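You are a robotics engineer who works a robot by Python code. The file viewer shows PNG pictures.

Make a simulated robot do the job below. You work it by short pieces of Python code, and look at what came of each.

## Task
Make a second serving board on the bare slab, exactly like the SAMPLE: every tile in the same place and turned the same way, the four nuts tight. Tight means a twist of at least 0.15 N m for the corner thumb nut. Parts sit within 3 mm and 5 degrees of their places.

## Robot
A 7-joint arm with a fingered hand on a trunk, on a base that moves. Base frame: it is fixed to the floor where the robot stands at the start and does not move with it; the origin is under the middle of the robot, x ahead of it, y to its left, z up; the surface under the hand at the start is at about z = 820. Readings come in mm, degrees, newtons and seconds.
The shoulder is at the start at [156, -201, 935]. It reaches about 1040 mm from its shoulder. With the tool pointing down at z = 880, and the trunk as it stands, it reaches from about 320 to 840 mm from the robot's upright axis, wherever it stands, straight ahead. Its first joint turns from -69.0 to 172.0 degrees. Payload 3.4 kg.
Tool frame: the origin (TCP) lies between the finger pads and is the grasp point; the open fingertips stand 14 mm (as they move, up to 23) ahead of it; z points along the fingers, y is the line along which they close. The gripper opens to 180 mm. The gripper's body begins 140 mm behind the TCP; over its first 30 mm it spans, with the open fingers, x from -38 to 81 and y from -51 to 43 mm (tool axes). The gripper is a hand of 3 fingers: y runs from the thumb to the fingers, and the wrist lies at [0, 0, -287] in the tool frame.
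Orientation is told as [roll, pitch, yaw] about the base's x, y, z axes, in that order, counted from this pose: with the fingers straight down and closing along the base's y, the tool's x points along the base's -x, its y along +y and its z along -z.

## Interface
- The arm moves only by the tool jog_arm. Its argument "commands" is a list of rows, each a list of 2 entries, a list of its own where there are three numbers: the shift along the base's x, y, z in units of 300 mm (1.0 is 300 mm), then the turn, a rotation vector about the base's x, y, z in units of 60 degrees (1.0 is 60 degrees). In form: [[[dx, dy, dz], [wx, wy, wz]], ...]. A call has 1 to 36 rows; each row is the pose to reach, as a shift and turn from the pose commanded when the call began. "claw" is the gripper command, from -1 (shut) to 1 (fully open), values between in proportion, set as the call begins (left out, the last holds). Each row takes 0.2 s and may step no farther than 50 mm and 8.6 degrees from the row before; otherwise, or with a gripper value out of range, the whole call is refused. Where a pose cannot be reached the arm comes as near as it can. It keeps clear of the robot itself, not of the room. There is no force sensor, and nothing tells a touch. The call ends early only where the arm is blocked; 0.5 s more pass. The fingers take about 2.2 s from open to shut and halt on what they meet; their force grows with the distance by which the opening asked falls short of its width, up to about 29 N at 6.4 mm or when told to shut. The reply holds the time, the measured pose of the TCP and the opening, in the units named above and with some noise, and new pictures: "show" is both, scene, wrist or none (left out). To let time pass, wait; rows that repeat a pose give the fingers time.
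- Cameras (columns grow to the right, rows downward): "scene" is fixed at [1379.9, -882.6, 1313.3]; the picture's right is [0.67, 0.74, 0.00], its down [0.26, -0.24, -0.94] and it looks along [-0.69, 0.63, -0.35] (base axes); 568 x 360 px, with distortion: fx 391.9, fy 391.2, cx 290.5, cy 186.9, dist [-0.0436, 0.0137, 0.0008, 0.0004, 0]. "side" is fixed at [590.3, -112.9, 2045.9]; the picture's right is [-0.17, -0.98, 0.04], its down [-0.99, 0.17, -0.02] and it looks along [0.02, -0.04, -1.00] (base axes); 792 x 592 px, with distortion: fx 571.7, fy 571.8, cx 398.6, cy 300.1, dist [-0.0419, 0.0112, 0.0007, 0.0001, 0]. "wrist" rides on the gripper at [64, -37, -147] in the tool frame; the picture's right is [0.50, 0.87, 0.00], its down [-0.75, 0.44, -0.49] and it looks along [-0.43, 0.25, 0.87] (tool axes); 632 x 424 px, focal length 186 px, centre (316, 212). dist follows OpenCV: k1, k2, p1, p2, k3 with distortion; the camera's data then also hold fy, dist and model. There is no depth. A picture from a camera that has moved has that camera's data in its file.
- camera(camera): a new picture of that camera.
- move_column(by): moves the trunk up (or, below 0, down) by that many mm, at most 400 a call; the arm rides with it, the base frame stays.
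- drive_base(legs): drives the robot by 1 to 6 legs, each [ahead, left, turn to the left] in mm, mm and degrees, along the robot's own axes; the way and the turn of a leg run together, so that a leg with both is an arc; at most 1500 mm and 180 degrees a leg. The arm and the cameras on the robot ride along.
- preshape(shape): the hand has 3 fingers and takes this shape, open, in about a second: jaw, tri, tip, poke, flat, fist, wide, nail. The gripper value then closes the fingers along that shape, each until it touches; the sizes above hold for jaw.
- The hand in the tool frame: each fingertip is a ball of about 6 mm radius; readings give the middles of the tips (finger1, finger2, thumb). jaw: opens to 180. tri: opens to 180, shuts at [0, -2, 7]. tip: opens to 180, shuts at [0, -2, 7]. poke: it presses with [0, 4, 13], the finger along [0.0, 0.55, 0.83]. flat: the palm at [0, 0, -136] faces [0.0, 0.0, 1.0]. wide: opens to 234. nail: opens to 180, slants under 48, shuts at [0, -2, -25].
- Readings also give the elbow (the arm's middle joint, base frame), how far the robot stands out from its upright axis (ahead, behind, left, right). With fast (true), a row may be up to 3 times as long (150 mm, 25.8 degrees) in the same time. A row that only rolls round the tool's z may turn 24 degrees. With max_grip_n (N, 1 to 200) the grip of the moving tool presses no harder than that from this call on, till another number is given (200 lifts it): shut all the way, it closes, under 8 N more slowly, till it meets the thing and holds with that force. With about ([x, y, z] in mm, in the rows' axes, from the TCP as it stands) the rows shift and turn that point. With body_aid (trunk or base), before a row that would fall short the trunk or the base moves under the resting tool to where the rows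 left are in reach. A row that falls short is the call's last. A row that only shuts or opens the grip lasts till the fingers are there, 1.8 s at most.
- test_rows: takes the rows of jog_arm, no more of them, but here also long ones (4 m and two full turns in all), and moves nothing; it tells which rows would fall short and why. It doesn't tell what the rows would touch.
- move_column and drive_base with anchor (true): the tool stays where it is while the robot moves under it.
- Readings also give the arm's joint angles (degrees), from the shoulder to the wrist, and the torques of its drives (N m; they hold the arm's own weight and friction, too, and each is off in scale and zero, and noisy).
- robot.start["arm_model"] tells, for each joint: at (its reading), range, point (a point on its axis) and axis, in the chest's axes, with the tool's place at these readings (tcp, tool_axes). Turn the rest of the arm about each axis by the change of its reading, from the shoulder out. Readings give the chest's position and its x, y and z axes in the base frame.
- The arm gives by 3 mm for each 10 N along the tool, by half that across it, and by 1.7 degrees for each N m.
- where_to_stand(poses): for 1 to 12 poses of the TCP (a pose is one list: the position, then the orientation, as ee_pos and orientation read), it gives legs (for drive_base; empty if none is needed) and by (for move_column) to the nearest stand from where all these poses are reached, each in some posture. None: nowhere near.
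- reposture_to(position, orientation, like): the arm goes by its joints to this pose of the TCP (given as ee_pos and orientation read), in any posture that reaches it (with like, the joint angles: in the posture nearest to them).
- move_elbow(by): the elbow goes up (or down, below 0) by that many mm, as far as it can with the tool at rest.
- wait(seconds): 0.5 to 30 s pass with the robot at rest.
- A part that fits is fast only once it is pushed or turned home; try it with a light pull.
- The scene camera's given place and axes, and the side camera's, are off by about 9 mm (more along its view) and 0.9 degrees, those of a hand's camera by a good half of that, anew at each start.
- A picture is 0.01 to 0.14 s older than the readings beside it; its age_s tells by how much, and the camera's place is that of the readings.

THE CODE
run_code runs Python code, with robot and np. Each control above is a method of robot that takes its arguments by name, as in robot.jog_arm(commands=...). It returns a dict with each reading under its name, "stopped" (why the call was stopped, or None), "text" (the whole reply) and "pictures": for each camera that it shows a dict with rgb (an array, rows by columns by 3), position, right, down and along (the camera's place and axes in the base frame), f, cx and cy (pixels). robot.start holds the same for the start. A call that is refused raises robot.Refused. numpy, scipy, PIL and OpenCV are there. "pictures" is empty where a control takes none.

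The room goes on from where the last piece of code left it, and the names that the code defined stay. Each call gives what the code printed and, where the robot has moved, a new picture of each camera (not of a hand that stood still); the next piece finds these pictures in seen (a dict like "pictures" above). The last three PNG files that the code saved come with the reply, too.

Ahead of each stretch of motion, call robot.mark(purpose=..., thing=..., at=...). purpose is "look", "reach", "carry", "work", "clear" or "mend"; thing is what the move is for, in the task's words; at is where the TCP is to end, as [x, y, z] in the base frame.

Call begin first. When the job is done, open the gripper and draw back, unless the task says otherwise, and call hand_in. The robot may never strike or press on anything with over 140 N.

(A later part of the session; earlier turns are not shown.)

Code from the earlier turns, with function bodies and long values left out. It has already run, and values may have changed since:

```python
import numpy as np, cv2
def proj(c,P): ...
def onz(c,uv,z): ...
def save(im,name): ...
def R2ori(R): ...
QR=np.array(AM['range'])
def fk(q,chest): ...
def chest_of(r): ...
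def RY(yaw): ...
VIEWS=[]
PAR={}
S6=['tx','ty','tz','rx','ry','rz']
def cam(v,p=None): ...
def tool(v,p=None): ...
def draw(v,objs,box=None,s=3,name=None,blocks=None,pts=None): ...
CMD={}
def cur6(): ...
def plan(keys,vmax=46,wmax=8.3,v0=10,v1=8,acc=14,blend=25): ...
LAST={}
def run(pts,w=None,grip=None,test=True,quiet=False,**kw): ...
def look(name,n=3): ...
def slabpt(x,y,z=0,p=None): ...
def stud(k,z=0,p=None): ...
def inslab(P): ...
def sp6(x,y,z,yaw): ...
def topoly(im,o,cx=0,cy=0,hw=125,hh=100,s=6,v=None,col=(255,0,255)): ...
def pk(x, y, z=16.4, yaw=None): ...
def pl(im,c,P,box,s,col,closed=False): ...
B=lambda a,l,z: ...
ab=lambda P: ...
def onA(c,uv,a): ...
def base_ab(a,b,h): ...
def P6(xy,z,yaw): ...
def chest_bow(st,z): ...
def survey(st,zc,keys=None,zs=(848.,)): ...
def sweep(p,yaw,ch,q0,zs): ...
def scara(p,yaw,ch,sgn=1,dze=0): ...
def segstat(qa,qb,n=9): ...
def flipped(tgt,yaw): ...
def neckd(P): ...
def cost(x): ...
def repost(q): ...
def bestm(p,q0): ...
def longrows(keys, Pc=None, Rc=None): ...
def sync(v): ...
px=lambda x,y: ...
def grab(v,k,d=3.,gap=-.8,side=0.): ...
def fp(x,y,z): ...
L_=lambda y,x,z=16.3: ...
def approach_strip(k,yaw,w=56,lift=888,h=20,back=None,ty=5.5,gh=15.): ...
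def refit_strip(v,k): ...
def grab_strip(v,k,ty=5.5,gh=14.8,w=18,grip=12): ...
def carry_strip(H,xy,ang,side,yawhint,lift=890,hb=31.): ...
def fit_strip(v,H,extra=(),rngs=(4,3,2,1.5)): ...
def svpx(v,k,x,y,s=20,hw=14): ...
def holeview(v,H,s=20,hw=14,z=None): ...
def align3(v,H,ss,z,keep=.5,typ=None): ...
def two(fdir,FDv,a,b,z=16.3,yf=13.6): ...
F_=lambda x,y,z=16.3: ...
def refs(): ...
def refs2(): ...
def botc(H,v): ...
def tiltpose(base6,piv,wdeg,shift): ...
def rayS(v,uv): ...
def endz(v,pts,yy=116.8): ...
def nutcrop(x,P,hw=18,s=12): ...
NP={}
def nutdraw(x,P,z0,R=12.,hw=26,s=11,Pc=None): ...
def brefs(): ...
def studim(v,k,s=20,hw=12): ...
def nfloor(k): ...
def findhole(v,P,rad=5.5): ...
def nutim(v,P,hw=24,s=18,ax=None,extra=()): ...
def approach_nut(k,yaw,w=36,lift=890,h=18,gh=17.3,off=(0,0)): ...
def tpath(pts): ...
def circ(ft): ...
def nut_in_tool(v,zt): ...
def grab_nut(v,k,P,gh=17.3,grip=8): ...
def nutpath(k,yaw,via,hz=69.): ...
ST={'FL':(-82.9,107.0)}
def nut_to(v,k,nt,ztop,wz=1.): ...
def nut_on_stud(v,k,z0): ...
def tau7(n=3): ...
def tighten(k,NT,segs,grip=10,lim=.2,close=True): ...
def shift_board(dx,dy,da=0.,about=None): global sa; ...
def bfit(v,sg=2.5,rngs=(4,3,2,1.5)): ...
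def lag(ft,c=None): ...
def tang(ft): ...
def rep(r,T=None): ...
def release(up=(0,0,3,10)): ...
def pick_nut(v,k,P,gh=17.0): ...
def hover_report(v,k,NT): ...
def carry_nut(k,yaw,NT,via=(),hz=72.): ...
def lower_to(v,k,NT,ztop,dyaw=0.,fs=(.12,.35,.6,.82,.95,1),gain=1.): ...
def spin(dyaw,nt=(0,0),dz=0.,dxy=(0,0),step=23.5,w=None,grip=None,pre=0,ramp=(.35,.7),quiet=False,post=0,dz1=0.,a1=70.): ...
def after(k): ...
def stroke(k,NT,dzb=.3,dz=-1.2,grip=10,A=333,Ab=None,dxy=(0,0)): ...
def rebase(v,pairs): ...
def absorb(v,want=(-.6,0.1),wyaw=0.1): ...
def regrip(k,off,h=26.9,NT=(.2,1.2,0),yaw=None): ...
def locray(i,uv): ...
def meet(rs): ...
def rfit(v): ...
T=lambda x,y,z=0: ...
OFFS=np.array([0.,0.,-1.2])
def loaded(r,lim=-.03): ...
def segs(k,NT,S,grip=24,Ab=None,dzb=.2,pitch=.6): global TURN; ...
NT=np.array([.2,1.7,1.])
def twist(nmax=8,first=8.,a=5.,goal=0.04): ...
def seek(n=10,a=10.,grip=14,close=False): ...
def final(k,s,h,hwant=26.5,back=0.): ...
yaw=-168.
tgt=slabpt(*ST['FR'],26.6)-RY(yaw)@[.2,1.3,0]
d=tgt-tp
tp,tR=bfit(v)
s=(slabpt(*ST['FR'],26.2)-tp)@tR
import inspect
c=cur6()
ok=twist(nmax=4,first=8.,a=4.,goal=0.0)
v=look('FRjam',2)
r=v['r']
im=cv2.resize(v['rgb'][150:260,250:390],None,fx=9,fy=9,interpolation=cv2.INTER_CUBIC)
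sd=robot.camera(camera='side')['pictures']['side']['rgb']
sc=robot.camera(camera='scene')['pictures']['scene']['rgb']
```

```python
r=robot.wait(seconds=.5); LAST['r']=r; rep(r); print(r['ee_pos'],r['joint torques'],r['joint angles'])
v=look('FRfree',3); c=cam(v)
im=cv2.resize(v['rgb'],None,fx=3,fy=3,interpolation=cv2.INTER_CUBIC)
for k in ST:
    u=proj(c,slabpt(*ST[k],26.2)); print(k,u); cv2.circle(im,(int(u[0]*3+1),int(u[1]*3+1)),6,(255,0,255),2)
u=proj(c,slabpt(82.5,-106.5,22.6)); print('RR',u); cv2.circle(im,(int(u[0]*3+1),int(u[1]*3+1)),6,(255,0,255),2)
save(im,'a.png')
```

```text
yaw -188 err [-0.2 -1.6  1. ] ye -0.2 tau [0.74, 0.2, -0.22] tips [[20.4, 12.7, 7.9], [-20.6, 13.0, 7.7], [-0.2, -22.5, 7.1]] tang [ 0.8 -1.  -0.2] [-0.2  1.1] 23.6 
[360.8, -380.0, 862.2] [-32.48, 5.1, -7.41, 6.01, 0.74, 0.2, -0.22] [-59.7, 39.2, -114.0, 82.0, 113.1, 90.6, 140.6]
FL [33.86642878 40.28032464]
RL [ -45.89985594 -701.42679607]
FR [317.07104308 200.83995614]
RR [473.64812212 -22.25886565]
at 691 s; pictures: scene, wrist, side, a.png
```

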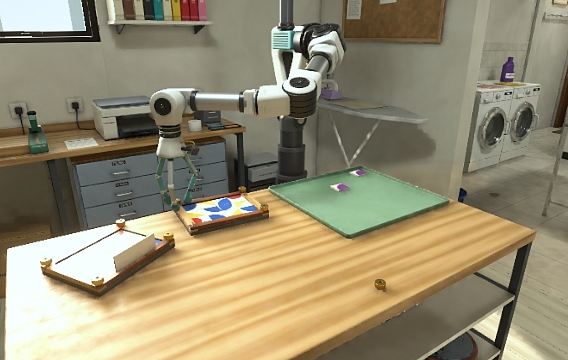

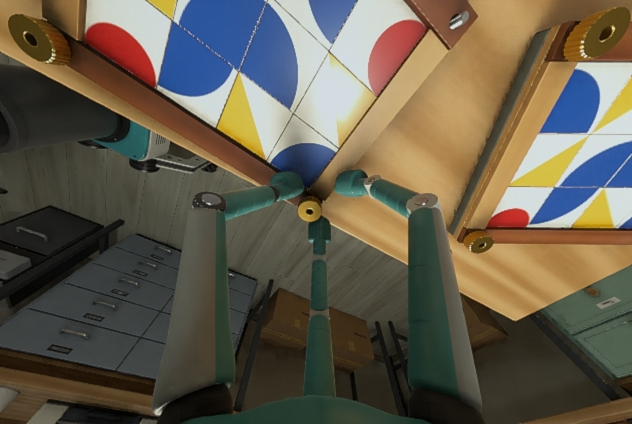

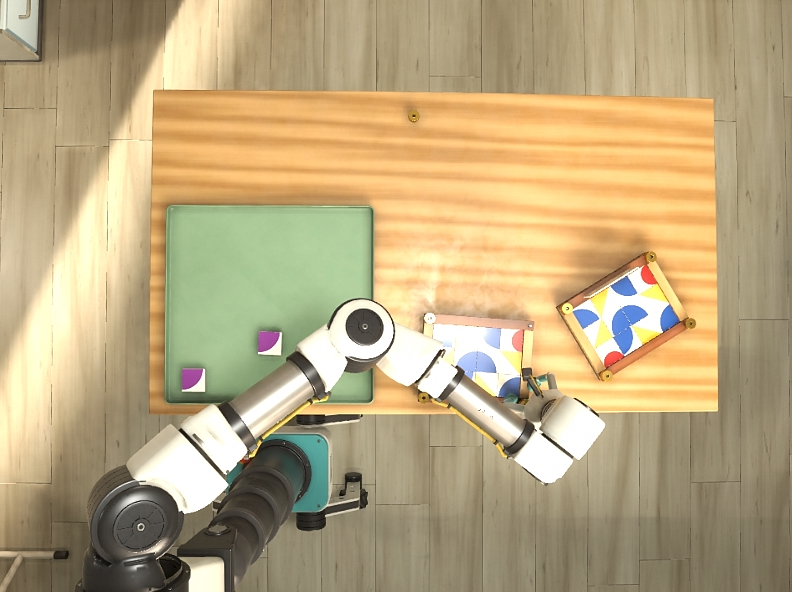

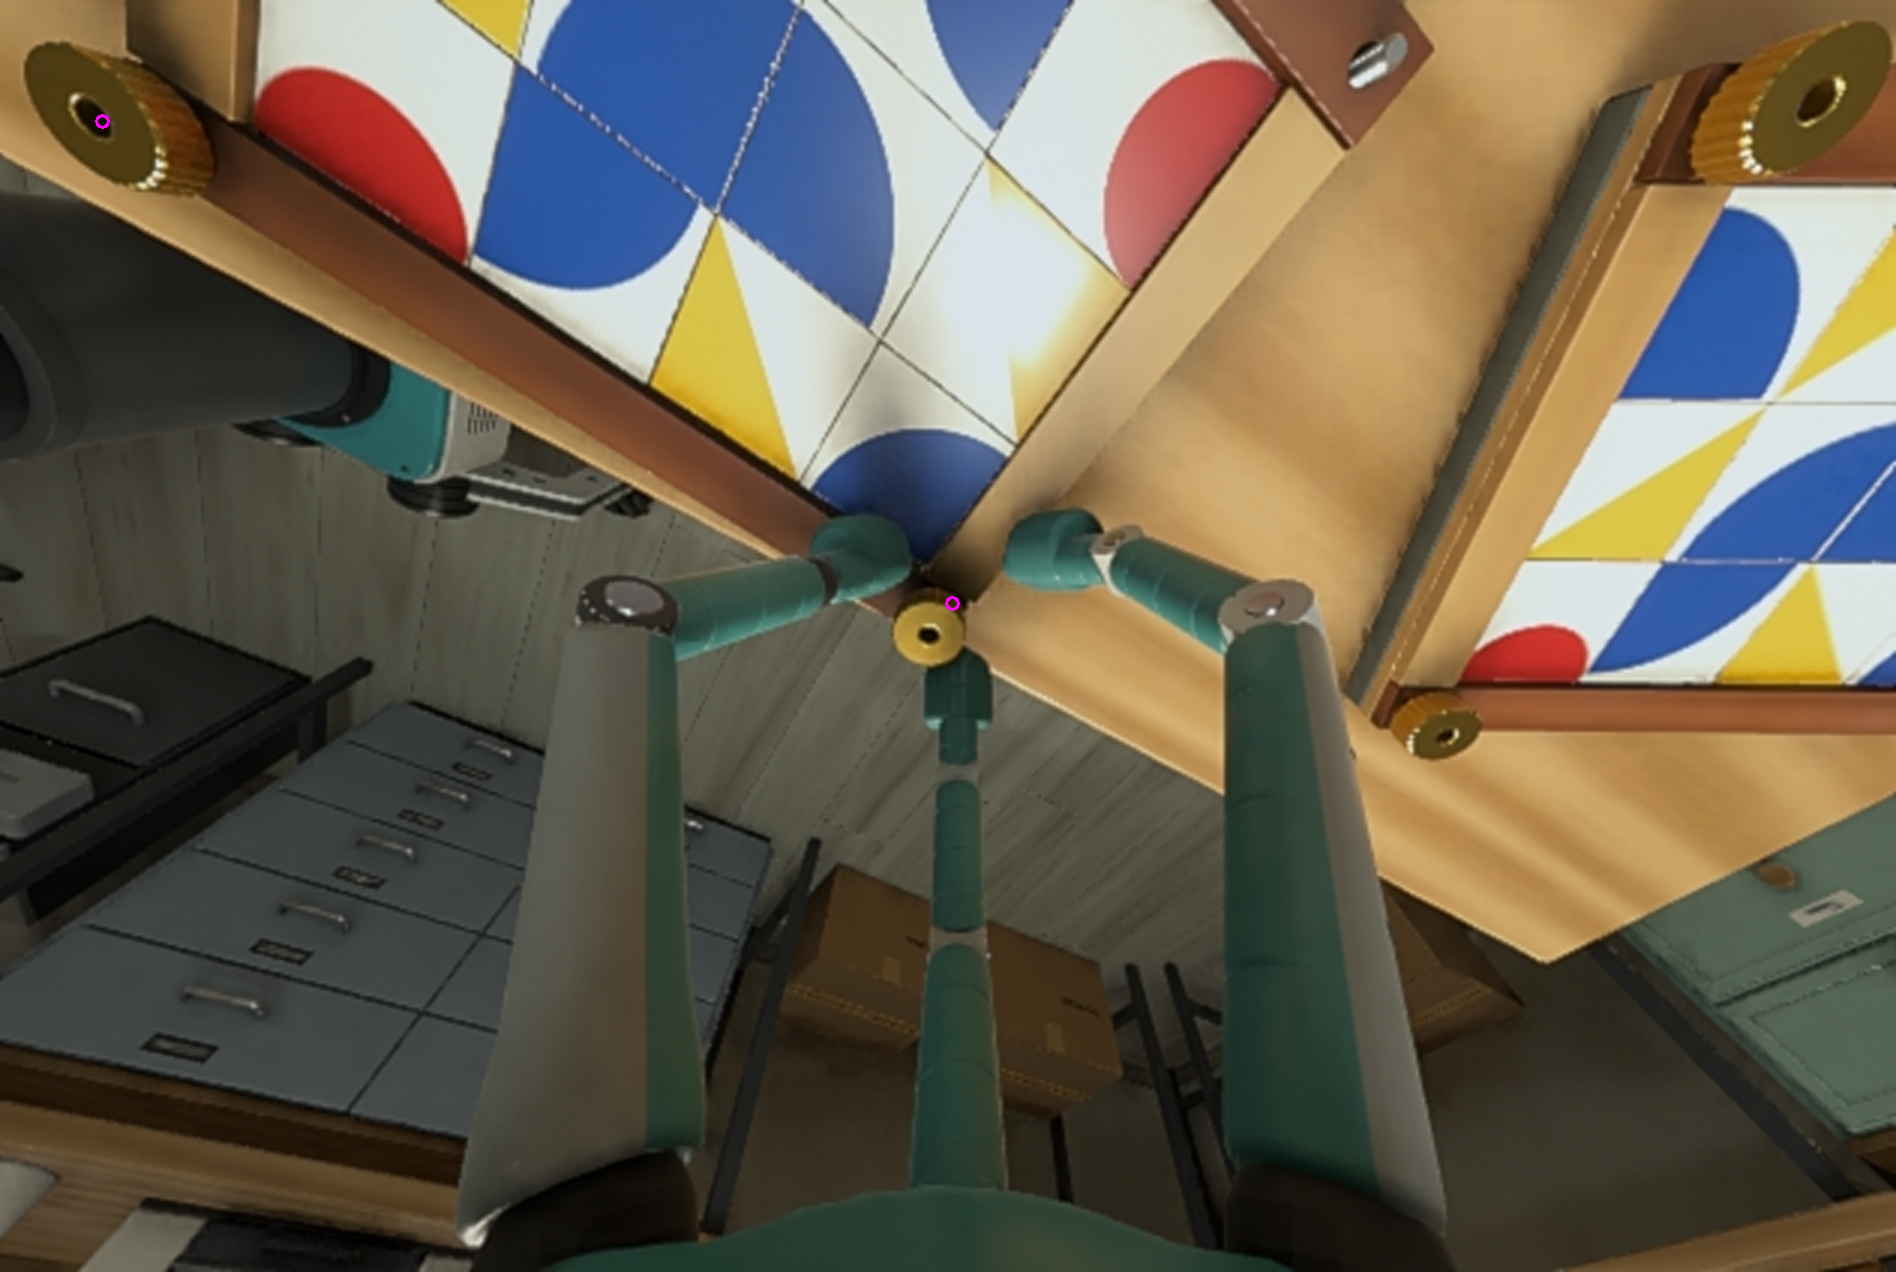

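```python
rebase(v,[((*ST['FL'],26.2),(91/3,115/3)),((*ST['FR'],26.2),(928/3,634/3)),((82.5,-106.5,22.6),(1392/3,48/3))]) if False else None
c=cam(v)
for nm,s,uv in [('FL',(*ST['FL'],26.2),(90/3-.33,115/3-.33)),('FR',(*ST['FR'],26.2),(928/3-.33,634/3-.33)),('RR',(82.5,-106.5,22.6),(1393/3-.33,48/3-.33))]:
    print(nm,slabpt(*s).round(1),onz(c,uv,slabpt(*s)[2]).round(1))
print(type(VIEWS),len(VIEWS))
vs=list(VIEWS.values()) if isinstance(VIEWS,dict) else VIEWS
pq=None
for x in vs[-95:]:
    r=x.get('r')
    if not r: continue
    q=r['joint angles'][6]
    print(x['name'],'t%.0f'%r['t'],'q7 %.0f'%q,'dq %s'%('' if pq is None else '%.0f'%(q-pq)),'T',r['joint torques'][6],'op',r.get('opening')); pq=q
```

```text
FL [ 399.2 -170.2  859.4] [ 399.5 -168.1  859.4]
FR [ 360.  -379.7  859.4] [ 347.  -376.6  859.4]
RR [ 522.4 -410.3  855.8] [ 508.4 -416.6  855.8]
<class 'list'> 179
B1gr101 t296 q7 -90 dq  T -0.16 op None
B1h102 t299 q7 -103 dq -13 T -0.2 op None
T00103 t302 q7 -103 dq 0 T -0.2 op None
pr104 t306 q7 -117 dq -14 T -0.25 op None
pr105 t309 q7 -126 dq -9 T -0.23 op None
pl106 t312 q7 -112 dq 14 T -0.22 op None
pl107 t314 q7 -111 dq 0 T -0.18 op None
pr108 t317 q7 -126 dq -15 T -0.17 op None
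L1pre109 t322 q7 12 dq 138 T -0.27 op None
L1gr110 t325 q7 12 dq 0 T -0.25 op None
L1gr111 t328 q7 12 dq 0 T -0.22 op None
L1h112 t334 q7 -56 dq -68 T -0.25 op None
L1h115 t335 q7 -55 dq 1 T -0.18 op None
L1h116 t338 q7 -55 dq 0 T -0.22 op None
L1rel117 t340 q7 -55 dq 0 T -0.14 op None
D2pre120 t344 q7 107 dq 162 T -0.22 op None
D2gr123 t347 q7 107 dq -0 T -0.15 op None
D2h124 t353 q7 61 dq -46 T -0.18 op None
D2h127 t355 q7 59 dq -2 T -0.22 op None
D2h130 t355 q7 60 dq 1 T -0.11 op None
D2h133 t357 q7 60 dq -0 T -0.21 op None
D2rel134 t360 q7 60 dq 0 T -0.2 op None
pf137 t363 q7 42 dq -19 T -0.26 op None
pf138 t366 q7 30 dq -12 T -0.1 op None
D1pre139 t374 q7 40 dq 10 T -0.21 op None
D1gr142 t377 q7 40 dq 0 T -0.13 op None
D1h143 t384 q7 39 dq -1 T -0.25 op None
D1h146 t385 q7 37 dq -2 T -0.28 op None
D1h149 t387 q7 38 dq 1 T -0.21 op None
D1rel150 t388 q7 38 dq 0 T -0.22 op None
D1re153 t390 q7 38 dq 0 T -0.22 op None
D1rf156 t391 q7 43 dq 5 T -0.14 op None
D1rg157 t392 q7 43 dq 0 T -0.19 op None
D1rh158 t394 q7 36 dq -7 T -0.27 op None
col159 t396 q7 37 dq 1 T -0.18 op None
n3pre160 t402 q7 -27 dq -64 T -0.2 op None
n3dn161 t403 q7 -30 dq -3 T -0.25 op None
n3gr162 t405 q7 -31 dq -0 T -0.19 op None
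NFL163 t411 q7 -170 dq -139 T -0.21 op None
NFL164 t412 q7 -169 dq 0 T -0.25 op None
NFL165 t414 q7 -169 dq 0 T -0.19 op None
NFL166 t417 q7 -1 dq 168 T -0.15 op None
NFL167 t419 q7 165 dq 166 T -0.14 op None
NFL168 t425 q7 -165 dq -330 T -0.21 op None
NFL169 t431 q7 165 dq 330 T -0.11 op None
NFL170 t441 q7 165 dq 0 T -0.11 op None
NFL171 t451 q7 165 dq -0 T -0.12 op None
NFL172 t463 q7 164 dq -0 T -0.14 op None
NFL173 t477 q7 166 dq 1 T -0.11 op None
NFL174 t478 q7 165 dq -1 T -0.23 op None
NFL175 t480 q7 106 dq -59 T -0.26 op None
NFL176 t487 q7 116 dq 10 T -0.06 op None
NFL177 t489 q7 120 dq 4 T 0.13 op None
NFL178 t490 q7 123 dq 3 T 0.07 op None
NFLrel179 t494 q7 124 dq 0 T -0.2 op None
n2pre180 t500 q7 56 dq -68 T -0.17 op None
n2dn181 t502 q7 56 dq 0 T -0.28 op None
n2gr182 t503 q7 56 dq -0 T -0.25 op None
NRL183 t510 q7 -156 dq -212 T -0.26 op None
NRL184 t512 q7 -164 dq -8 T -0.24 op None
NRL185 t513 q7 -152 dq 12 T -0.17 op None
NRL186 t517 q7 164 dq 316 T -0.13 op None
NRL187 t527 q7 165 dq 1 T -0.1 op None
NRL188 t537 q7 166 dq 0 T -0.18 op None
NRL189 t549 q7 166 dq 0 T -0.15 op None
NRL190 t563 q7 118 dq -48 T -0.06 op None
NRL191 t567 q7 118 dq -0 T -0.14 op None
NRL192 t568 q7 121 dq 2 T -0.18 op None
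NRL193 t576 q7 143 dq 22 T 0.09 op None
NRLrel194 t579 q7 143 dq 0 T -0.17 op None
n4pre195 t585 q7 -35 dq -178 T -0.2 op None
n4dn196 t587 q7 -35 dq -0 T -0.16 op None
n4pin197 t588 q7 -36 dq -0 T -0.2 op None
n4sl198 t590 q7 -35 dq 1 T -0.21 op None
n4dn199 t592 q7 -35 dq -1 T -0.22 op None
n4gr200 t594 q7 -36 dq -0 T -0.2 op None
NFR201 t600 q7 -151 dq -116 T -0.25 op None
NFR202 t602 q7 -163 dq -12 T -0.2 op None
NFR203 t603 q7 -151 dq 12 T -0.21 op None
NFR204 t609 q7 164 dq 315 T -0.15 op None
NFR205 t619 q7 165 dq 1 T -0.17 op None
NFR206 t628 q7 165 dq 0 T -0.14 op None
NFR207 t639 q7 166 dq 1 T -0.22 op None
NFR208 t649 q7 5 dq -161 T -0.04 op None
NFR209 t650 q7 5 dq 0 T -0.14 op None
NFR210 t652 q7 2 dq -3 T -0.24 op None
NFR211 t654 q7 3 dq 0 T -0.18 op None
NFR212 t661 q7 46 dq 43 T -0.13 op None
NFR213 t668 q7 125 dq 80 T -0.07 op None
NFR214 t670 q7 126 dq 0 T -0.19 op None
NFR215 t670 q7 126 dq 0 T -0.17 op None
NFR216 t680 q7 148 dq 22 T -0.23 op None
NFR217 t681 q7 121 dq -27 T -0.21 op None
FRjam218 t690 q7 141 dq 20 T -0.38 op None
FRfree219 t691 q7 141 dq -0 T -0.22 op None
at 691 s; pictures: none, as the robot has not moved
```

```python
rebase(v,[((*ST['FL'],26.2),(90/3-.33,115/3-.33)),((*ST['FR'],26.2),(928/3-.33,634/3-.33)),((82.5,-106.5,22.6),(1393/3-.33,48/3-.33))])
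absorb(v)
tp,tR=tool(v); print('stud in tool',((slabpt(*ST['FR'],26.2)-tp)@tR).round(2),'tool',inslab(tp).round(2))
c=cam(v)
for uv in [(0,157/3),(775/3,555/3),(1000/3,668/3),(1545/3,962/3)]:
    p=onz(c,uv,820.); print('edge',p.round(1),inslab(p).round(1))
im,b=studim(v,'FL'); 
ST_tmp=dict(ST); ST['RR']=(82.5,-106.5); im2,b2=studim(v,'RR',s=30,hw=14); save(im2,'a.png'); print(b2)
```

```text
board moved [-8.92 -0.34] -3.48
absorb [-0.38  0.52] 0.27
tool-reading [-0.48 -0.03 -1.38] tool-cmd [-0.7  -1.65 -0.41] slab [np.float64(453.02), np.float64(-291.89), np.float64(-13.85)]
stud in tool [-13.63  -2.71   1.49] tool [ -68.91 -107.77   27.66]
edge [371.1 -97.7 820. ] [-126.   169.   -13.2]
edge [ 335.9 -318.3  820. ] [-107.4  -53.7  -13.2]
edge [ 321.4 -416.1  820. ] [ -98.1 -152.1  -13.2]
edge [ 251.6 -803.1  820. ] [ -73.2 -544.6  -13.2]
[446, 3, 474, 31]
at 691 s; pictures: a.png
```

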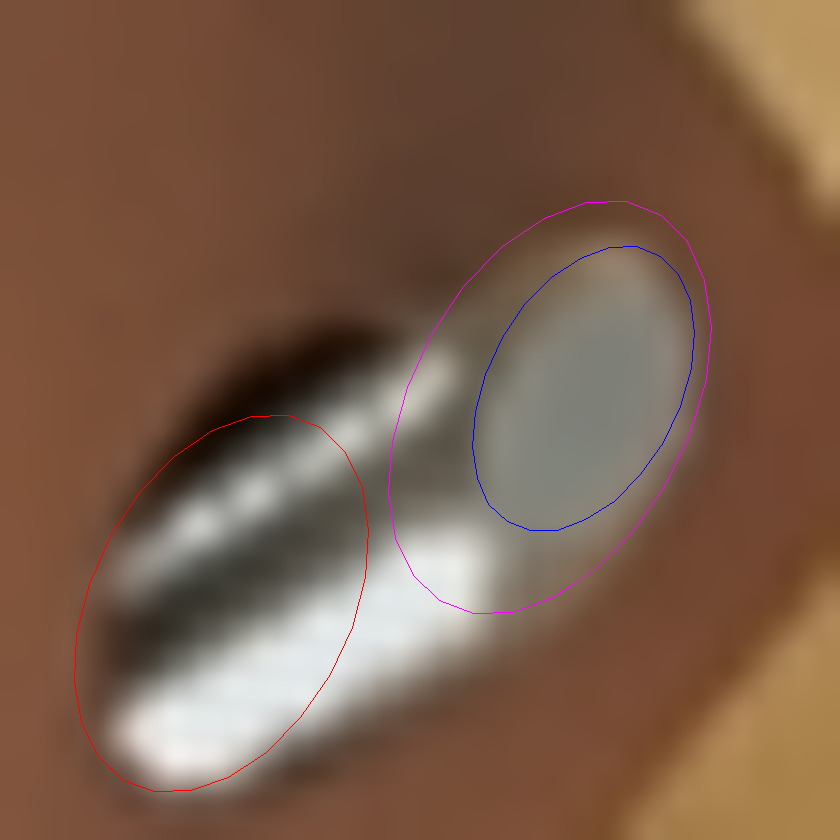

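```python
p=cur6(); yaw=-160.; off=np.array([0.,-.6,-.2])
c=slabpt(*ST['FR'],26.7)-RY(yaw)@np.array([.2,1.3,0])-off
robot.mark(purpose='mend',thing='nut',at=[float(x) for x in c])
rows=[np.r_[p[:3]+(c-p[:3])*f,p[3]+(yaw-p[3])*g,0,0] for f,g in zip((.2,.55,.85,1,1),(.05,.25,.52,.8,1))]
r=run(rows,w=34)
v=look('NFR',3); tp,tR=bfit(v); s=(slabpt(*ST['FR'],26.2)-tp)@tR; print('tool',inslab(tp).round(2),'stud in tool',s.round(2),'tool-cmd',(tp-v['cmd'][:3]).round(2),'q7',v['r']['joint angles'][6])
Q,q,rr=nut_on_stud(v,'FR',26.2); print('nut top',q.round(2))
save(nutim(v,slabpt(*ST['FR'],26.2),24,22),'a.png')
```

```text
yaw -160 err [0.4 0.6 1. ] ye 0.1 tau [0.82, 0.09, -0.24] tips [[20.4, 12.7, 7.9], [-20.5, 12.2, 7.4], [-0.2, -22.5, 7.1]] tang [ 0.8 -0.3 -0.2] [0.1 1. ] 23.5 
tool [ -84.15 -104.81   26.15] stud in tool [ 0.25  2.15 -0.05] tool-cmd [-0.34  0.18 -0.75] q7 111.1
nut top [ -83.24 -106.23   26.51]
at 692 s; pictures: scene, wrist, side, a.png
```

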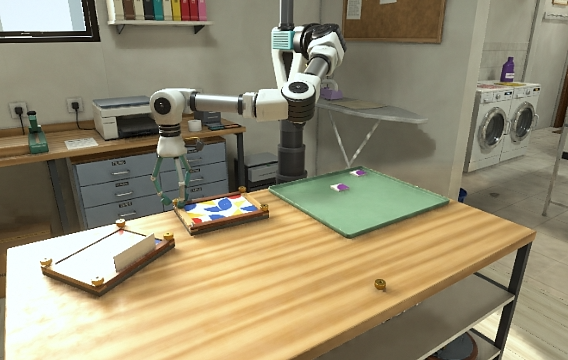

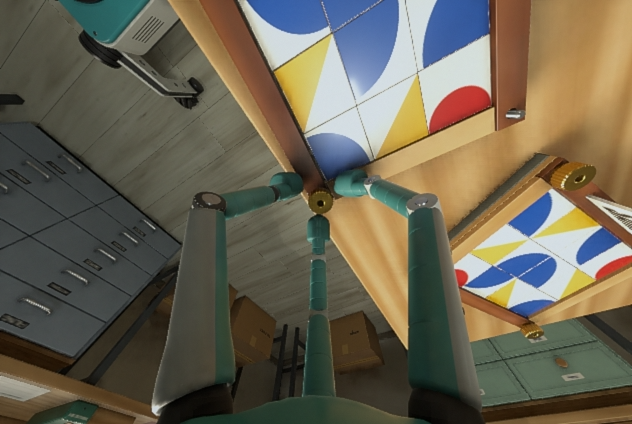

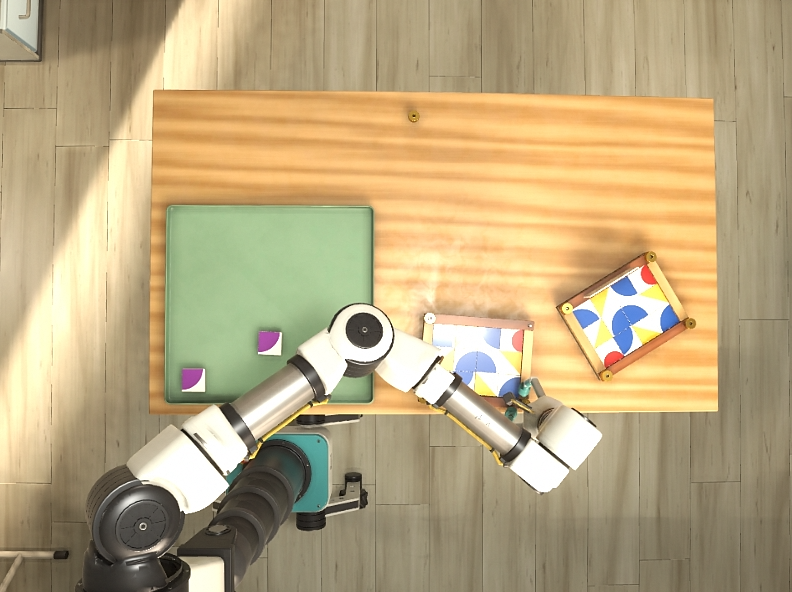

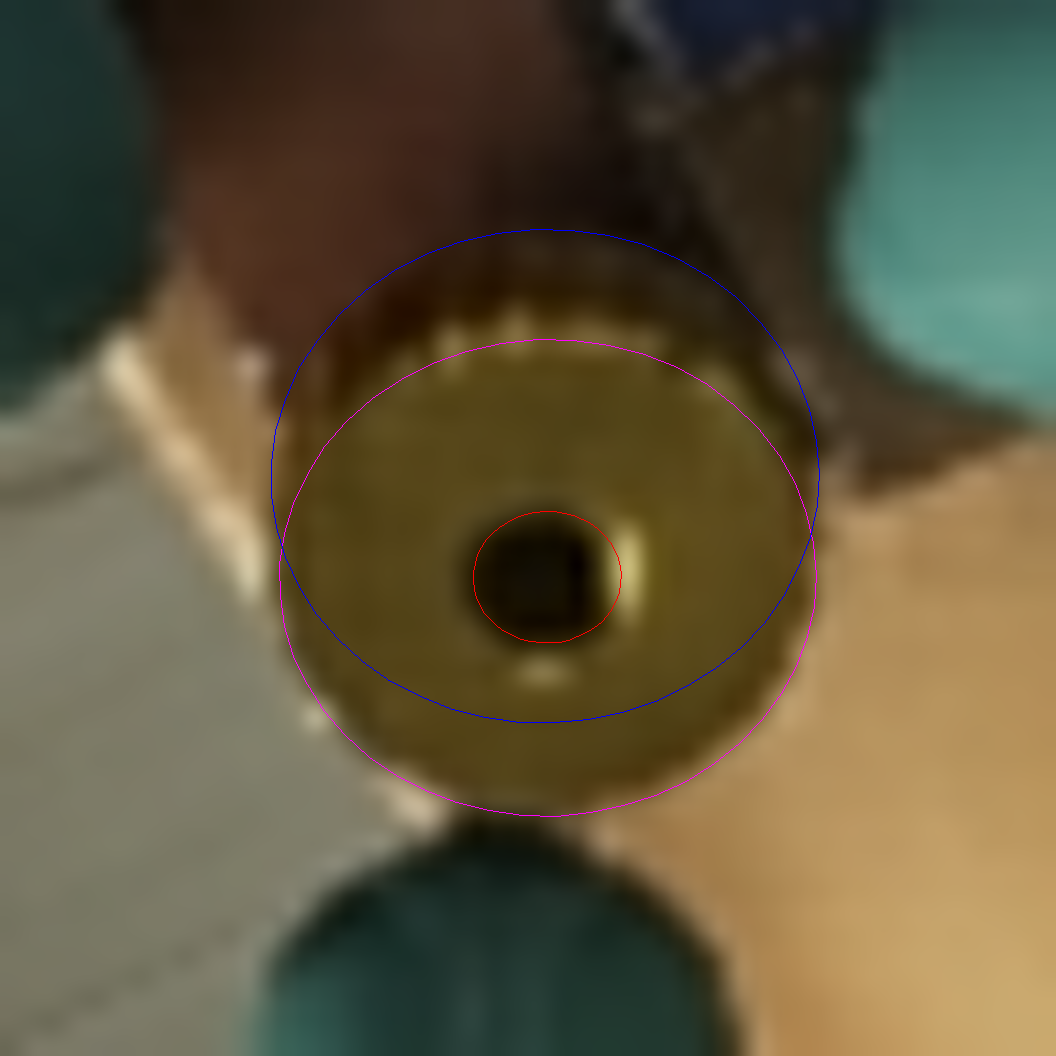

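```python
def twist2(nmax=8,first=8.,goal=-0.015):
    r=LAST['r']; c0=circ(r['fingertips'])[0]; NT_=np.r_[c0,0]; tot=0; d=first
    def going(r):
        ft=np.array(r['fingertips']); rad=np.linalg.norm(ft[:,:2]-c0,axis=1)
        return rad.min()<12.3 or ft[:,2].min()<3 or tang(ft).min()<-4.5 or tang(ft).max()>3.
    for i in range(nmax):
        if LAST['r']['joint angles'][6]+d>170: print('wrist at its end'); return False
        r=spin(-d,NT_,quiet=True); tot+=d; T=[r['joint torques'][6]]
        while not going(r) and len(T)<4 and np.mean(T)>(-.16,-.10,-.07)[len(T)-1]:
            r=robot.wait(seconds=.5); LAST['r']=r; T.append(r['joint torques'][6])
        print('tot',tot,end=' '); rep(r,T); m=np.mean(T)
        if going(r): print('grip going'); run([cur6()]*2,w=34,test=False); return False
        if m>goal and len(T)>3: print('tight after',tot); return True
        d=4. if m<-.12 else 2.5 if m<-.06 else 1.5
    return False
c=cur6(); c[:3]+=RY(CMD['yaw'])@np.array([-.2,.5,-.3])
robot.mark(purpose='work',thing='nut',at=[float(x) for x in c[:3]])
r=run([c]*5,w=10,grip=24,test=False,quiet=True); rep(r)
ok=twist2(nmax=5); print(ok)
if ok: release()
```

```text
yaw -160 err [ 0.3  0.4 -0.5] ye 0.0 tau [1.2, -0.63, -0.28] tips [[13.1, 8.8, 7.5], [-14.0, 7.5, 6.9], [0.4, -12.1, 6.0]] tang [1.1 0.5 0.4] [-0.2  2.6] 14.7 
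tot 8.0 yaw -168 err [-1.8  1.1  0.2] ye 0.1 tau [1.39, -0.25, -0.19] tips [[15.3, 6.6, 7.1], [-12.1, 9.2, 6.6], [0.4, -12.1, 6.0]] tang [-1.9 -1.9  0.4] [1.1 2.6] 14.7 ('T', [-0.19], -0.19)
tot 12.0 yaw -172 err [-2.   1.2  0.2] ye 0.2 tau [1.58, -0.48, -0.13] tips [[15.3, 6.6, 7.1], [-11.6, 9.1, 6.2], [0.4, -12.1, 6.0]] tang [-1.9 -2.1  0.4] [1.3 2.4] 14.6 ('T', [-0.09, -0.1, -0.13], -0.107)
tot 14.5 yaw -174 err [1.  0.1 1.2] ye 0.6 tau [1.99, -0.47, 0.07] tips [[13.3, 6.4, 6.8], [-13.0, 8.7, 6.9], [0.4, -12.1, 6.0]] tang [-1.1 -1.   0.4] [-0.3  2.2] 14.3 ('T', [0.12, 0.06, 0.09, 0.07], 0.085)
tight after 14.5
True
[[22.2, 13.5, 8.3], [-21.7, 12.7, 7.3], [0.9, -24.8, 7.9]] -0.23
at 702 s; pictures: scene, wrist, side
```

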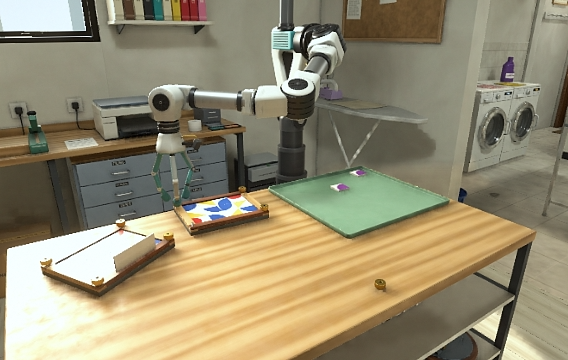

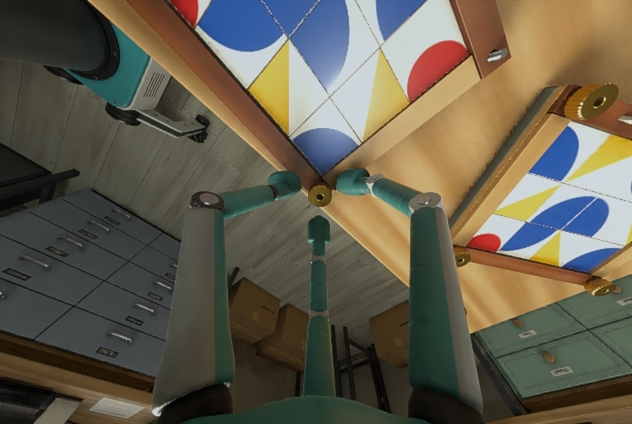

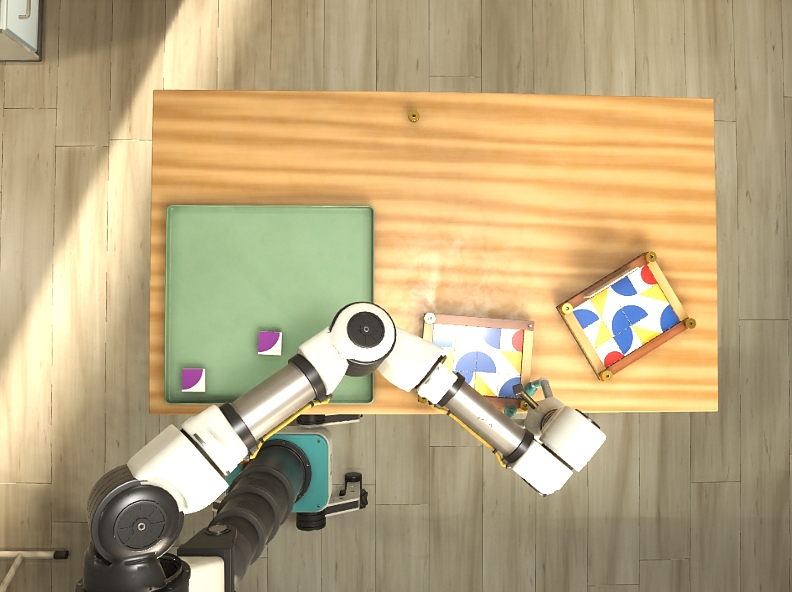

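```python
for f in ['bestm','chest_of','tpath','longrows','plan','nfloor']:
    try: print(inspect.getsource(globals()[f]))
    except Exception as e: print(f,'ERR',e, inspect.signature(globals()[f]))
r=LAST['r']; print({k:r[k] for k in r if k not in('pictures','text')})
print(NP, stud('RR',30), OFFS, NT)
```

```text
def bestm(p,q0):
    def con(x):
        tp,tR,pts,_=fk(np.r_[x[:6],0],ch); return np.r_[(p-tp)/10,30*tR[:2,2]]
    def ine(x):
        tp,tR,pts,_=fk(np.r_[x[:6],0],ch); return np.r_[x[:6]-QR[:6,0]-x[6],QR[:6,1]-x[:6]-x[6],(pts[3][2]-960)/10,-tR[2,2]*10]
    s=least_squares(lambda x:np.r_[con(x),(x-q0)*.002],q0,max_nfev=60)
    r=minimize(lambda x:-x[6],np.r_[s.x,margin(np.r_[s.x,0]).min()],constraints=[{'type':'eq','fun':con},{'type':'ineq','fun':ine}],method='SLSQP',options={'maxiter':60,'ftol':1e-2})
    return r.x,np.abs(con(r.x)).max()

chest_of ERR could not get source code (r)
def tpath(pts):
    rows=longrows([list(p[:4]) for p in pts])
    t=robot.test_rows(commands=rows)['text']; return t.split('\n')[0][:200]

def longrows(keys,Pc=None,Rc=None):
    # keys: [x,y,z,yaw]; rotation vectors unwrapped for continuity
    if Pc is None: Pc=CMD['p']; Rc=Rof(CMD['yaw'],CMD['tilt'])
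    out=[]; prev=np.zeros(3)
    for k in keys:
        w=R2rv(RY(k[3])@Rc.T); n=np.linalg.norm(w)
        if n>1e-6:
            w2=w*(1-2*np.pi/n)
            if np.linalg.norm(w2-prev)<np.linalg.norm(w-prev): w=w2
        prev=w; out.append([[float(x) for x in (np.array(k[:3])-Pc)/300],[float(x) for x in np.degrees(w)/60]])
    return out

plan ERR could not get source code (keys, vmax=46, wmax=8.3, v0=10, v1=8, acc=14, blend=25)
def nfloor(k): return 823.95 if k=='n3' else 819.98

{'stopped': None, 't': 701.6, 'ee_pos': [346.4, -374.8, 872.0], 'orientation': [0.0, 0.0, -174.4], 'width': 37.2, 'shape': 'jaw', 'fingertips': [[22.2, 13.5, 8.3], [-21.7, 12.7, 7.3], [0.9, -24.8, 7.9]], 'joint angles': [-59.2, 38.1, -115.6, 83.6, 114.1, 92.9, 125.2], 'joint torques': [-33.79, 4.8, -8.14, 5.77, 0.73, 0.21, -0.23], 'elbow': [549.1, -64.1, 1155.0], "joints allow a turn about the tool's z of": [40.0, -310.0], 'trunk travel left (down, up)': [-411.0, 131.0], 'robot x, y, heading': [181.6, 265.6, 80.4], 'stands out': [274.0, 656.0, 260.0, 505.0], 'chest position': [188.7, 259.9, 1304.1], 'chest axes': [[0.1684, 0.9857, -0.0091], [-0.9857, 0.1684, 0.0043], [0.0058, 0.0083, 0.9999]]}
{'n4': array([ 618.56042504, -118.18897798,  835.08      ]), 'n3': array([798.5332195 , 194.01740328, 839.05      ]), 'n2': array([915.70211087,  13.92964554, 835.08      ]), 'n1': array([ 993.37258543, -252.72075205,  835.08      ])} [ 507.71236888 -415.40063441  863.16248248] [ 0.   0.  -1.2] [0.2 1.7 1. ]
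at 702 s; pictures: none, as the robot has not moved
```

```python
r=LAST['r']; ch0=chest_of(r); print(ch0); q0=np.array(r['joint angles'][:6]); print(QR)
hd=np.radians(80.4); fw=np.array([np.cos(hd),np.sin(hd),0])
import copy
for d in (0,60,100,140,180,220,260):
    rr=dict(r); rr['chest position']=list(np.array(r['chest position'])-d*fw); ch=chest_of(rr); out=[]
    for nm,p in (('n1',np.r_[NP['n1'][:2],837.]),('n1up',np.r_[NP['n1'][:2],905.]),('RR',stud('RR',27)),('RRup',stud('RR',72))):
        x,e=bestm(p,q0); out.append('%s m%.0f e%.1f q%s'%(nm,x[6],e,x[:6].round(0).astype(int).tolist()))
    print(d,' | '.join(out))
print(robot.where_to_stand(poses=[[993.,-253.,837.,0,0,0],[508.,-415.,860.,0,0,0]])['text'][:400])
```

```text
(array([ 188.7,  259.9, 1304.1]), array([[ 0.16837668, -0.98570575,  0.00578558],
       [ 0.98568045,  0.16842092,  0.00827302],
       [-0.00912918,  0.00430975,  0.99994904]]))
[[ -66.  170.]
 [ -23.  147.]
 [-147.  147.]
 [   2.  144.]
 [-164.  164.]
 [-115.  115.]
 [-172.  172.]]
0 n1 m3 e2.1 q[-61, 63, -110, 20, 90, 71] | n1up m-45553704853311 e1.5 q[-71, 64, -103, 20, 90, 78] | RR m13 e0.0 q[-53, 41, -134, 67, 122, 94] | RRup m11 e0.0 q[-55, 42, -136, 70, 121, 100]
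60 n1 m10 e1.0 q[-56, 66, -116, 20, 90, 74] | n1up m-134785274647 e0.4 q[-67, 68, -107, 20, 90, 80] | RR m18 e0.0 q[-48, 52, -129, 85, 114, 92] | RRup m16 e0.0 q[-50, 54, -131, 88, 113, 97]
100 n1 m27 e0.3 q[-52, 68, -121, 20, 90, 75] | n1up m17 e0.0 q[-49, 76, -130, 35, 95, 82] | RR m20 e0.0 q[-46, 60, -127, 95, 111, 89] | RRup m18 e0.0 q[-48, 61, -129, 98, 109, 94]
140 n1 m26 e0.0 q[-40, 78, -121, 36, 80, 72] | n1up m25 e0.0 q[-41, 86, -122, 47, 81, 76] | RR m23 e0.0 q[-43, 66, -124, 103, 109, 85] | RRup m20 e0.0 q[-46, 68, -127, 106, 106, 90]
180 n1 m32 e0.0 q[-34, 85, -115, 45, 69, 65] | n1up m30 e0.0 q[-36, 93, -117, 53, 71, 70] | RR m25 e0.0 q[-41, 73, -122, 111, 107, 81] | RRup m22 e0.0 q[-44, 74, -125, 114, 104, 86]
220 n1 m37 e0.0 q[-29, 91, -110, 50, 61, 60] | n1up m35 e0.0 q[-31, 98, -112, 58, 63, 65] | RR m26 e0.0 q[-40, 79, -120, 118, 107, 77] | RRup m23 e0.0 q[-43, 81, -123, 121, 103, 82]
260 n1 m41 e0.0 q[-25, 94, -106, 54, 53, 56] | n1up m39 e0.0 q[-27, 102, -108, 60, 55, 60] | RR m20 e0.0 q[-46, 85, -108, 124, 107, 72] | RRup m17 e0.0 q[-49, 87, -112, 127, 103, 76]
legs: [[-300.0, 0.0, 0.0]]
by: -100.0
at 702 s; pictures: scene, wrist, side
```

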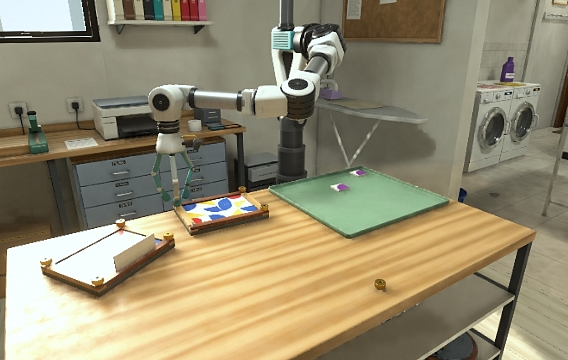

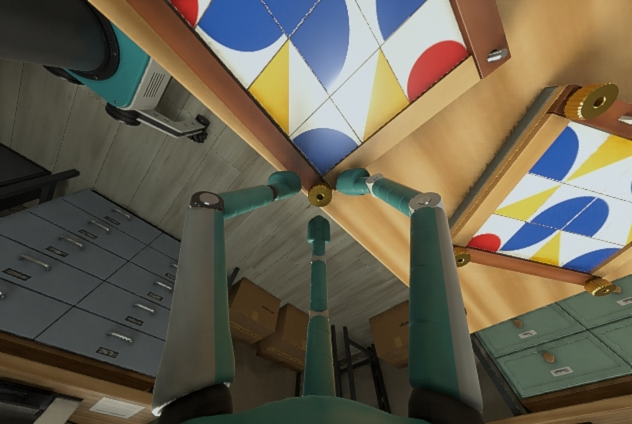

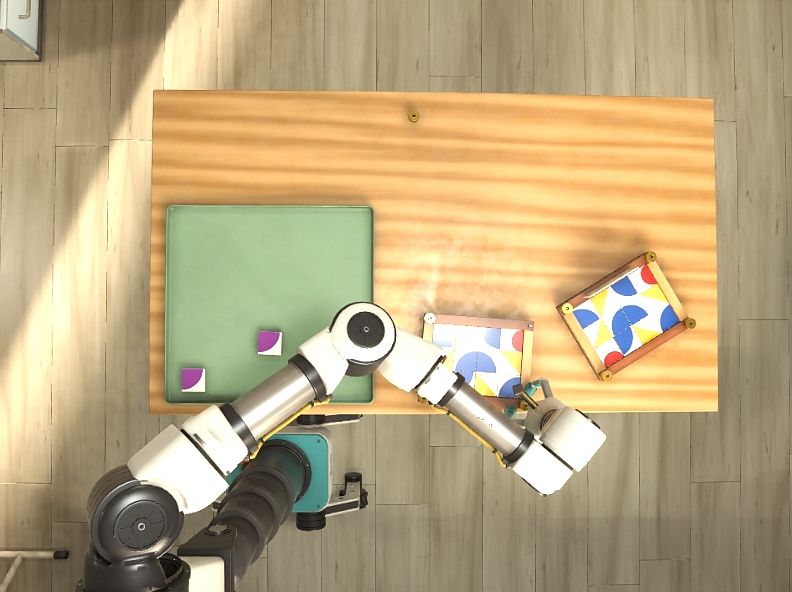

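```python
rr=dict(r); rr['chest position']=list(np.array(r['chest position'])-180*fw); ch=chest_of(rr)
for nm,p in (('n1',np.r_[NP['n1'][:2],837.]),('RR',stud('RR',27)),('mid',np.array([690,-297,925.]))):
    x,e=bestm(p,q0); tp,tR,pts_,_=fk(np.r_[x[:6],0],ch); print(nm,'yc',R2ori(tR)[2].round(0))
p=CMD['p'].copy(); print(cur6())
pts=plan([[p[0],p[1],915],[740,-110,925,-75,0,0]],v0=9,acc=12,v1=12,blend=40)
print(len(pts)); print(np.array(pts).round(0)[:,:4]); print(tpath(pts))
```

```text
n1 yc 36.0
RR yc -46.0
mid yc -25.0
[ 347.19081584 -374.12142482  870.36248248 -174.5           0.
    0.        ]
16
[[ 347. -374.  879. -174.]
 [ 348. -374.  900. -174.]
 [ 368. -360.  915. -169.]
 [ 400. -339.  916. -161.]
 [ 432. -317.  917. -153.]
 [ 464. -295.  918. -145.]
 [ 496. -274.  919. -137.]
 [ 529. -252.  920. -129.]
 [ 561. -230.  920. -120.]
 [ 593. -209.  921. -112.]
 [ 625. -187.  922. -104.]
 [ 657. -166.  923.  -96.]
 [ 690. -144.  924.  -88.]
 [ 715. -127.  924.  -81.]
 [ 732. -116.  925.  -77.]
 [ 740. -110.  925.  -75.]]
every row is in reach
at 702 s; pictures: scene, wrist, side
```

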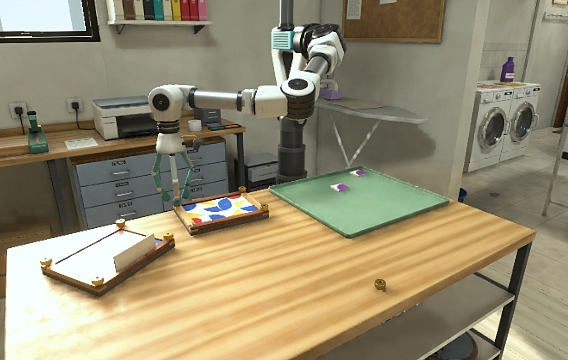

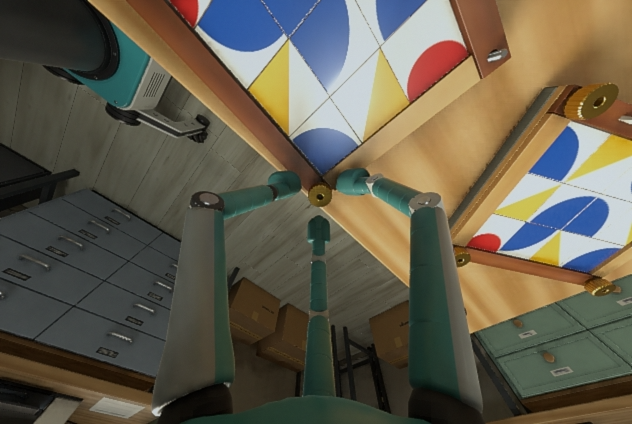

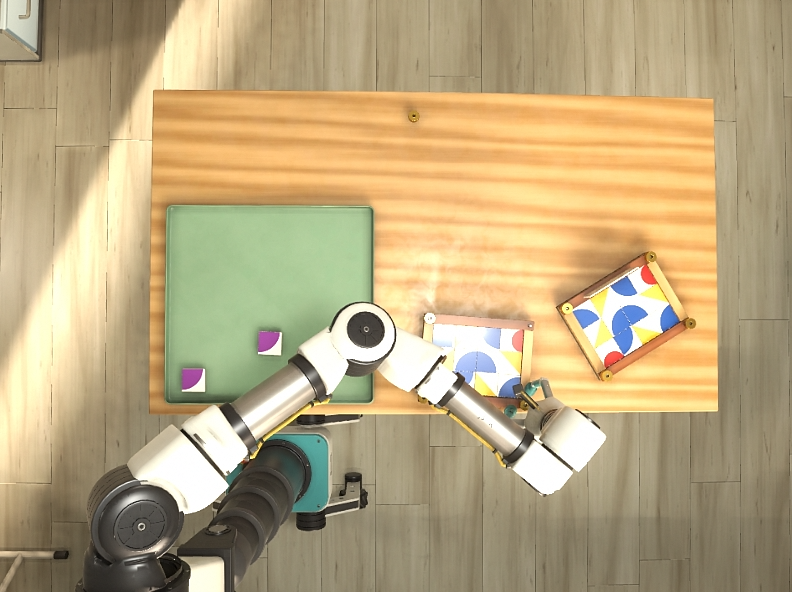

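```python
robot.mark(purpose='reach',thing='nut',at=[993.4,-252.7,837.])
r=run(pts,w=36)
r=robot.drive_base(legs=[[-180,0,0]]); LAST['r']=r
print(r['stopped'],r['ee_pos'],r['orientation'],r['robot x, y, heading'],r['joint angles'],r['chest position'])
v=look('drv',2); sync(v)
```

```text
yaw -75 err [ 0.1 -0.3 -0.4] ye 0.2 tau [0.81, 0.14, -0.23] tips [[22.2, 13.5, 8.3], [-21.0, 12.0, 6.9], [-0.3, -23.9, 7.5]] tang [ 0.6  0.1 -0.3] [1.  0.8] 24.7 
None [708.9, -292.2, 923.7] [-0.2, 0.0, -75.0] [152.4, 81.8, 80.1] [-39.2, 105.7, -115.6, 116.0, 89.3, 63.9, 52.0] [160.7, 81.8, 1303.4]
sync [ 7.0829e+02 -2.9319e+02  9.2439e+02 -7.5030e+01  2.0000e-02  1.7000e-01]
at 708 s; pictures: scene, wrist, side
```

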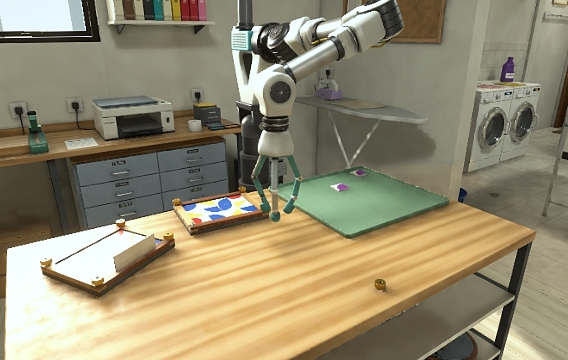

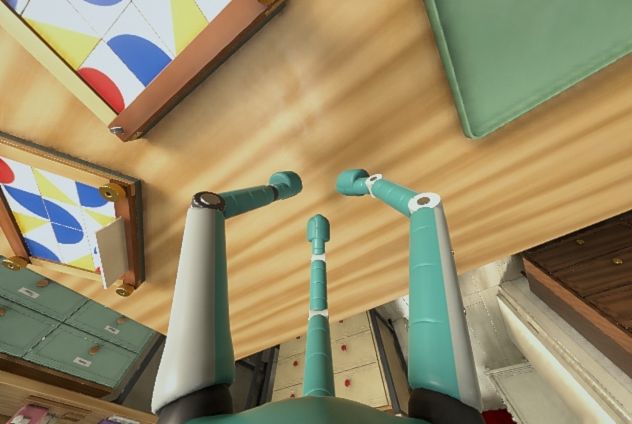

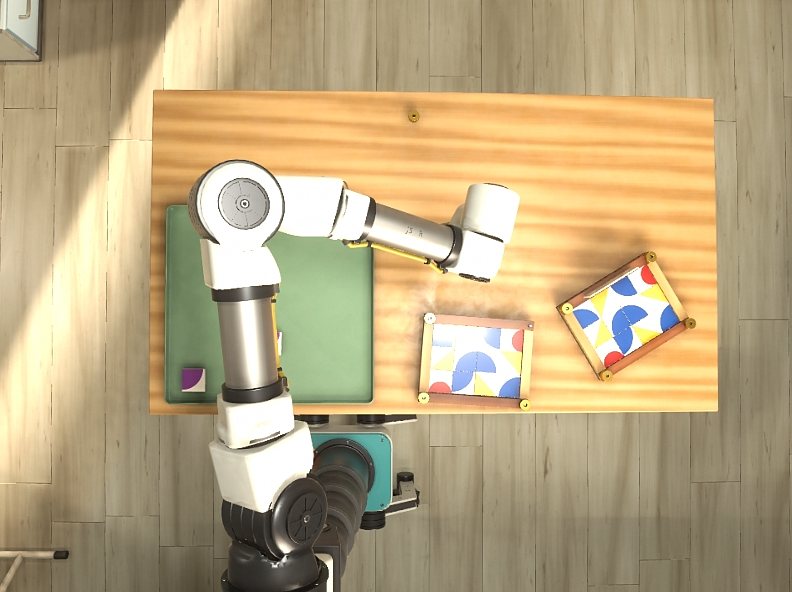

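```python
tp0,_=tool(v); tp,tR=bfit(v,rngs=(5,4,3,2)); print('fit-reading',(tp-v['r']['ee_pos']).round(2),(tp-tp0).round(2))
for s in S6: PAR[v['name']+'_'+s]=0.
c=NP['n1'][:2]; p=CMD['p'].copy(); z=nfloor('n1')+17.3+18
pts=plan([[c[0],c[1],885,8,0,0],[c[0],c[1],z,8]],v0=9,acc=12,v1=5,blend=30)
print(np.array(pts).round(0)[:,:4]); print(tpath(pts))
```

```text
fit-reading [-2.6  -0.87 -2.04] [-1.99  0.12 -2.73]
[[ 713. -292.  924.  -74.]
 [ 725. -291.  922.  -70.]
 [ 744. -288.  919.  -65.]
 [ 770. -284.  916.  -57.]
 [ 796. -281.  912.  -49.]
 [ 822. -277.  909.  -42.]
 [ 849. -273.  905.  -34.]
 [ 875. -270.  901.  -27.]
 [ 901. -266.  898.  -19.]
 [ 927. -262.  894.  -11.]
 [ 954. -258.  890.   -4.]
 [ 977. -255.  887.    3.]
 [ 993. -253.  875.    8.]
 [ 993. -253.  860.    8.]
 [ 993. -253.  855.    8.]]
every row is in reach
at 708 s; pictures: scene, wrist, side
```

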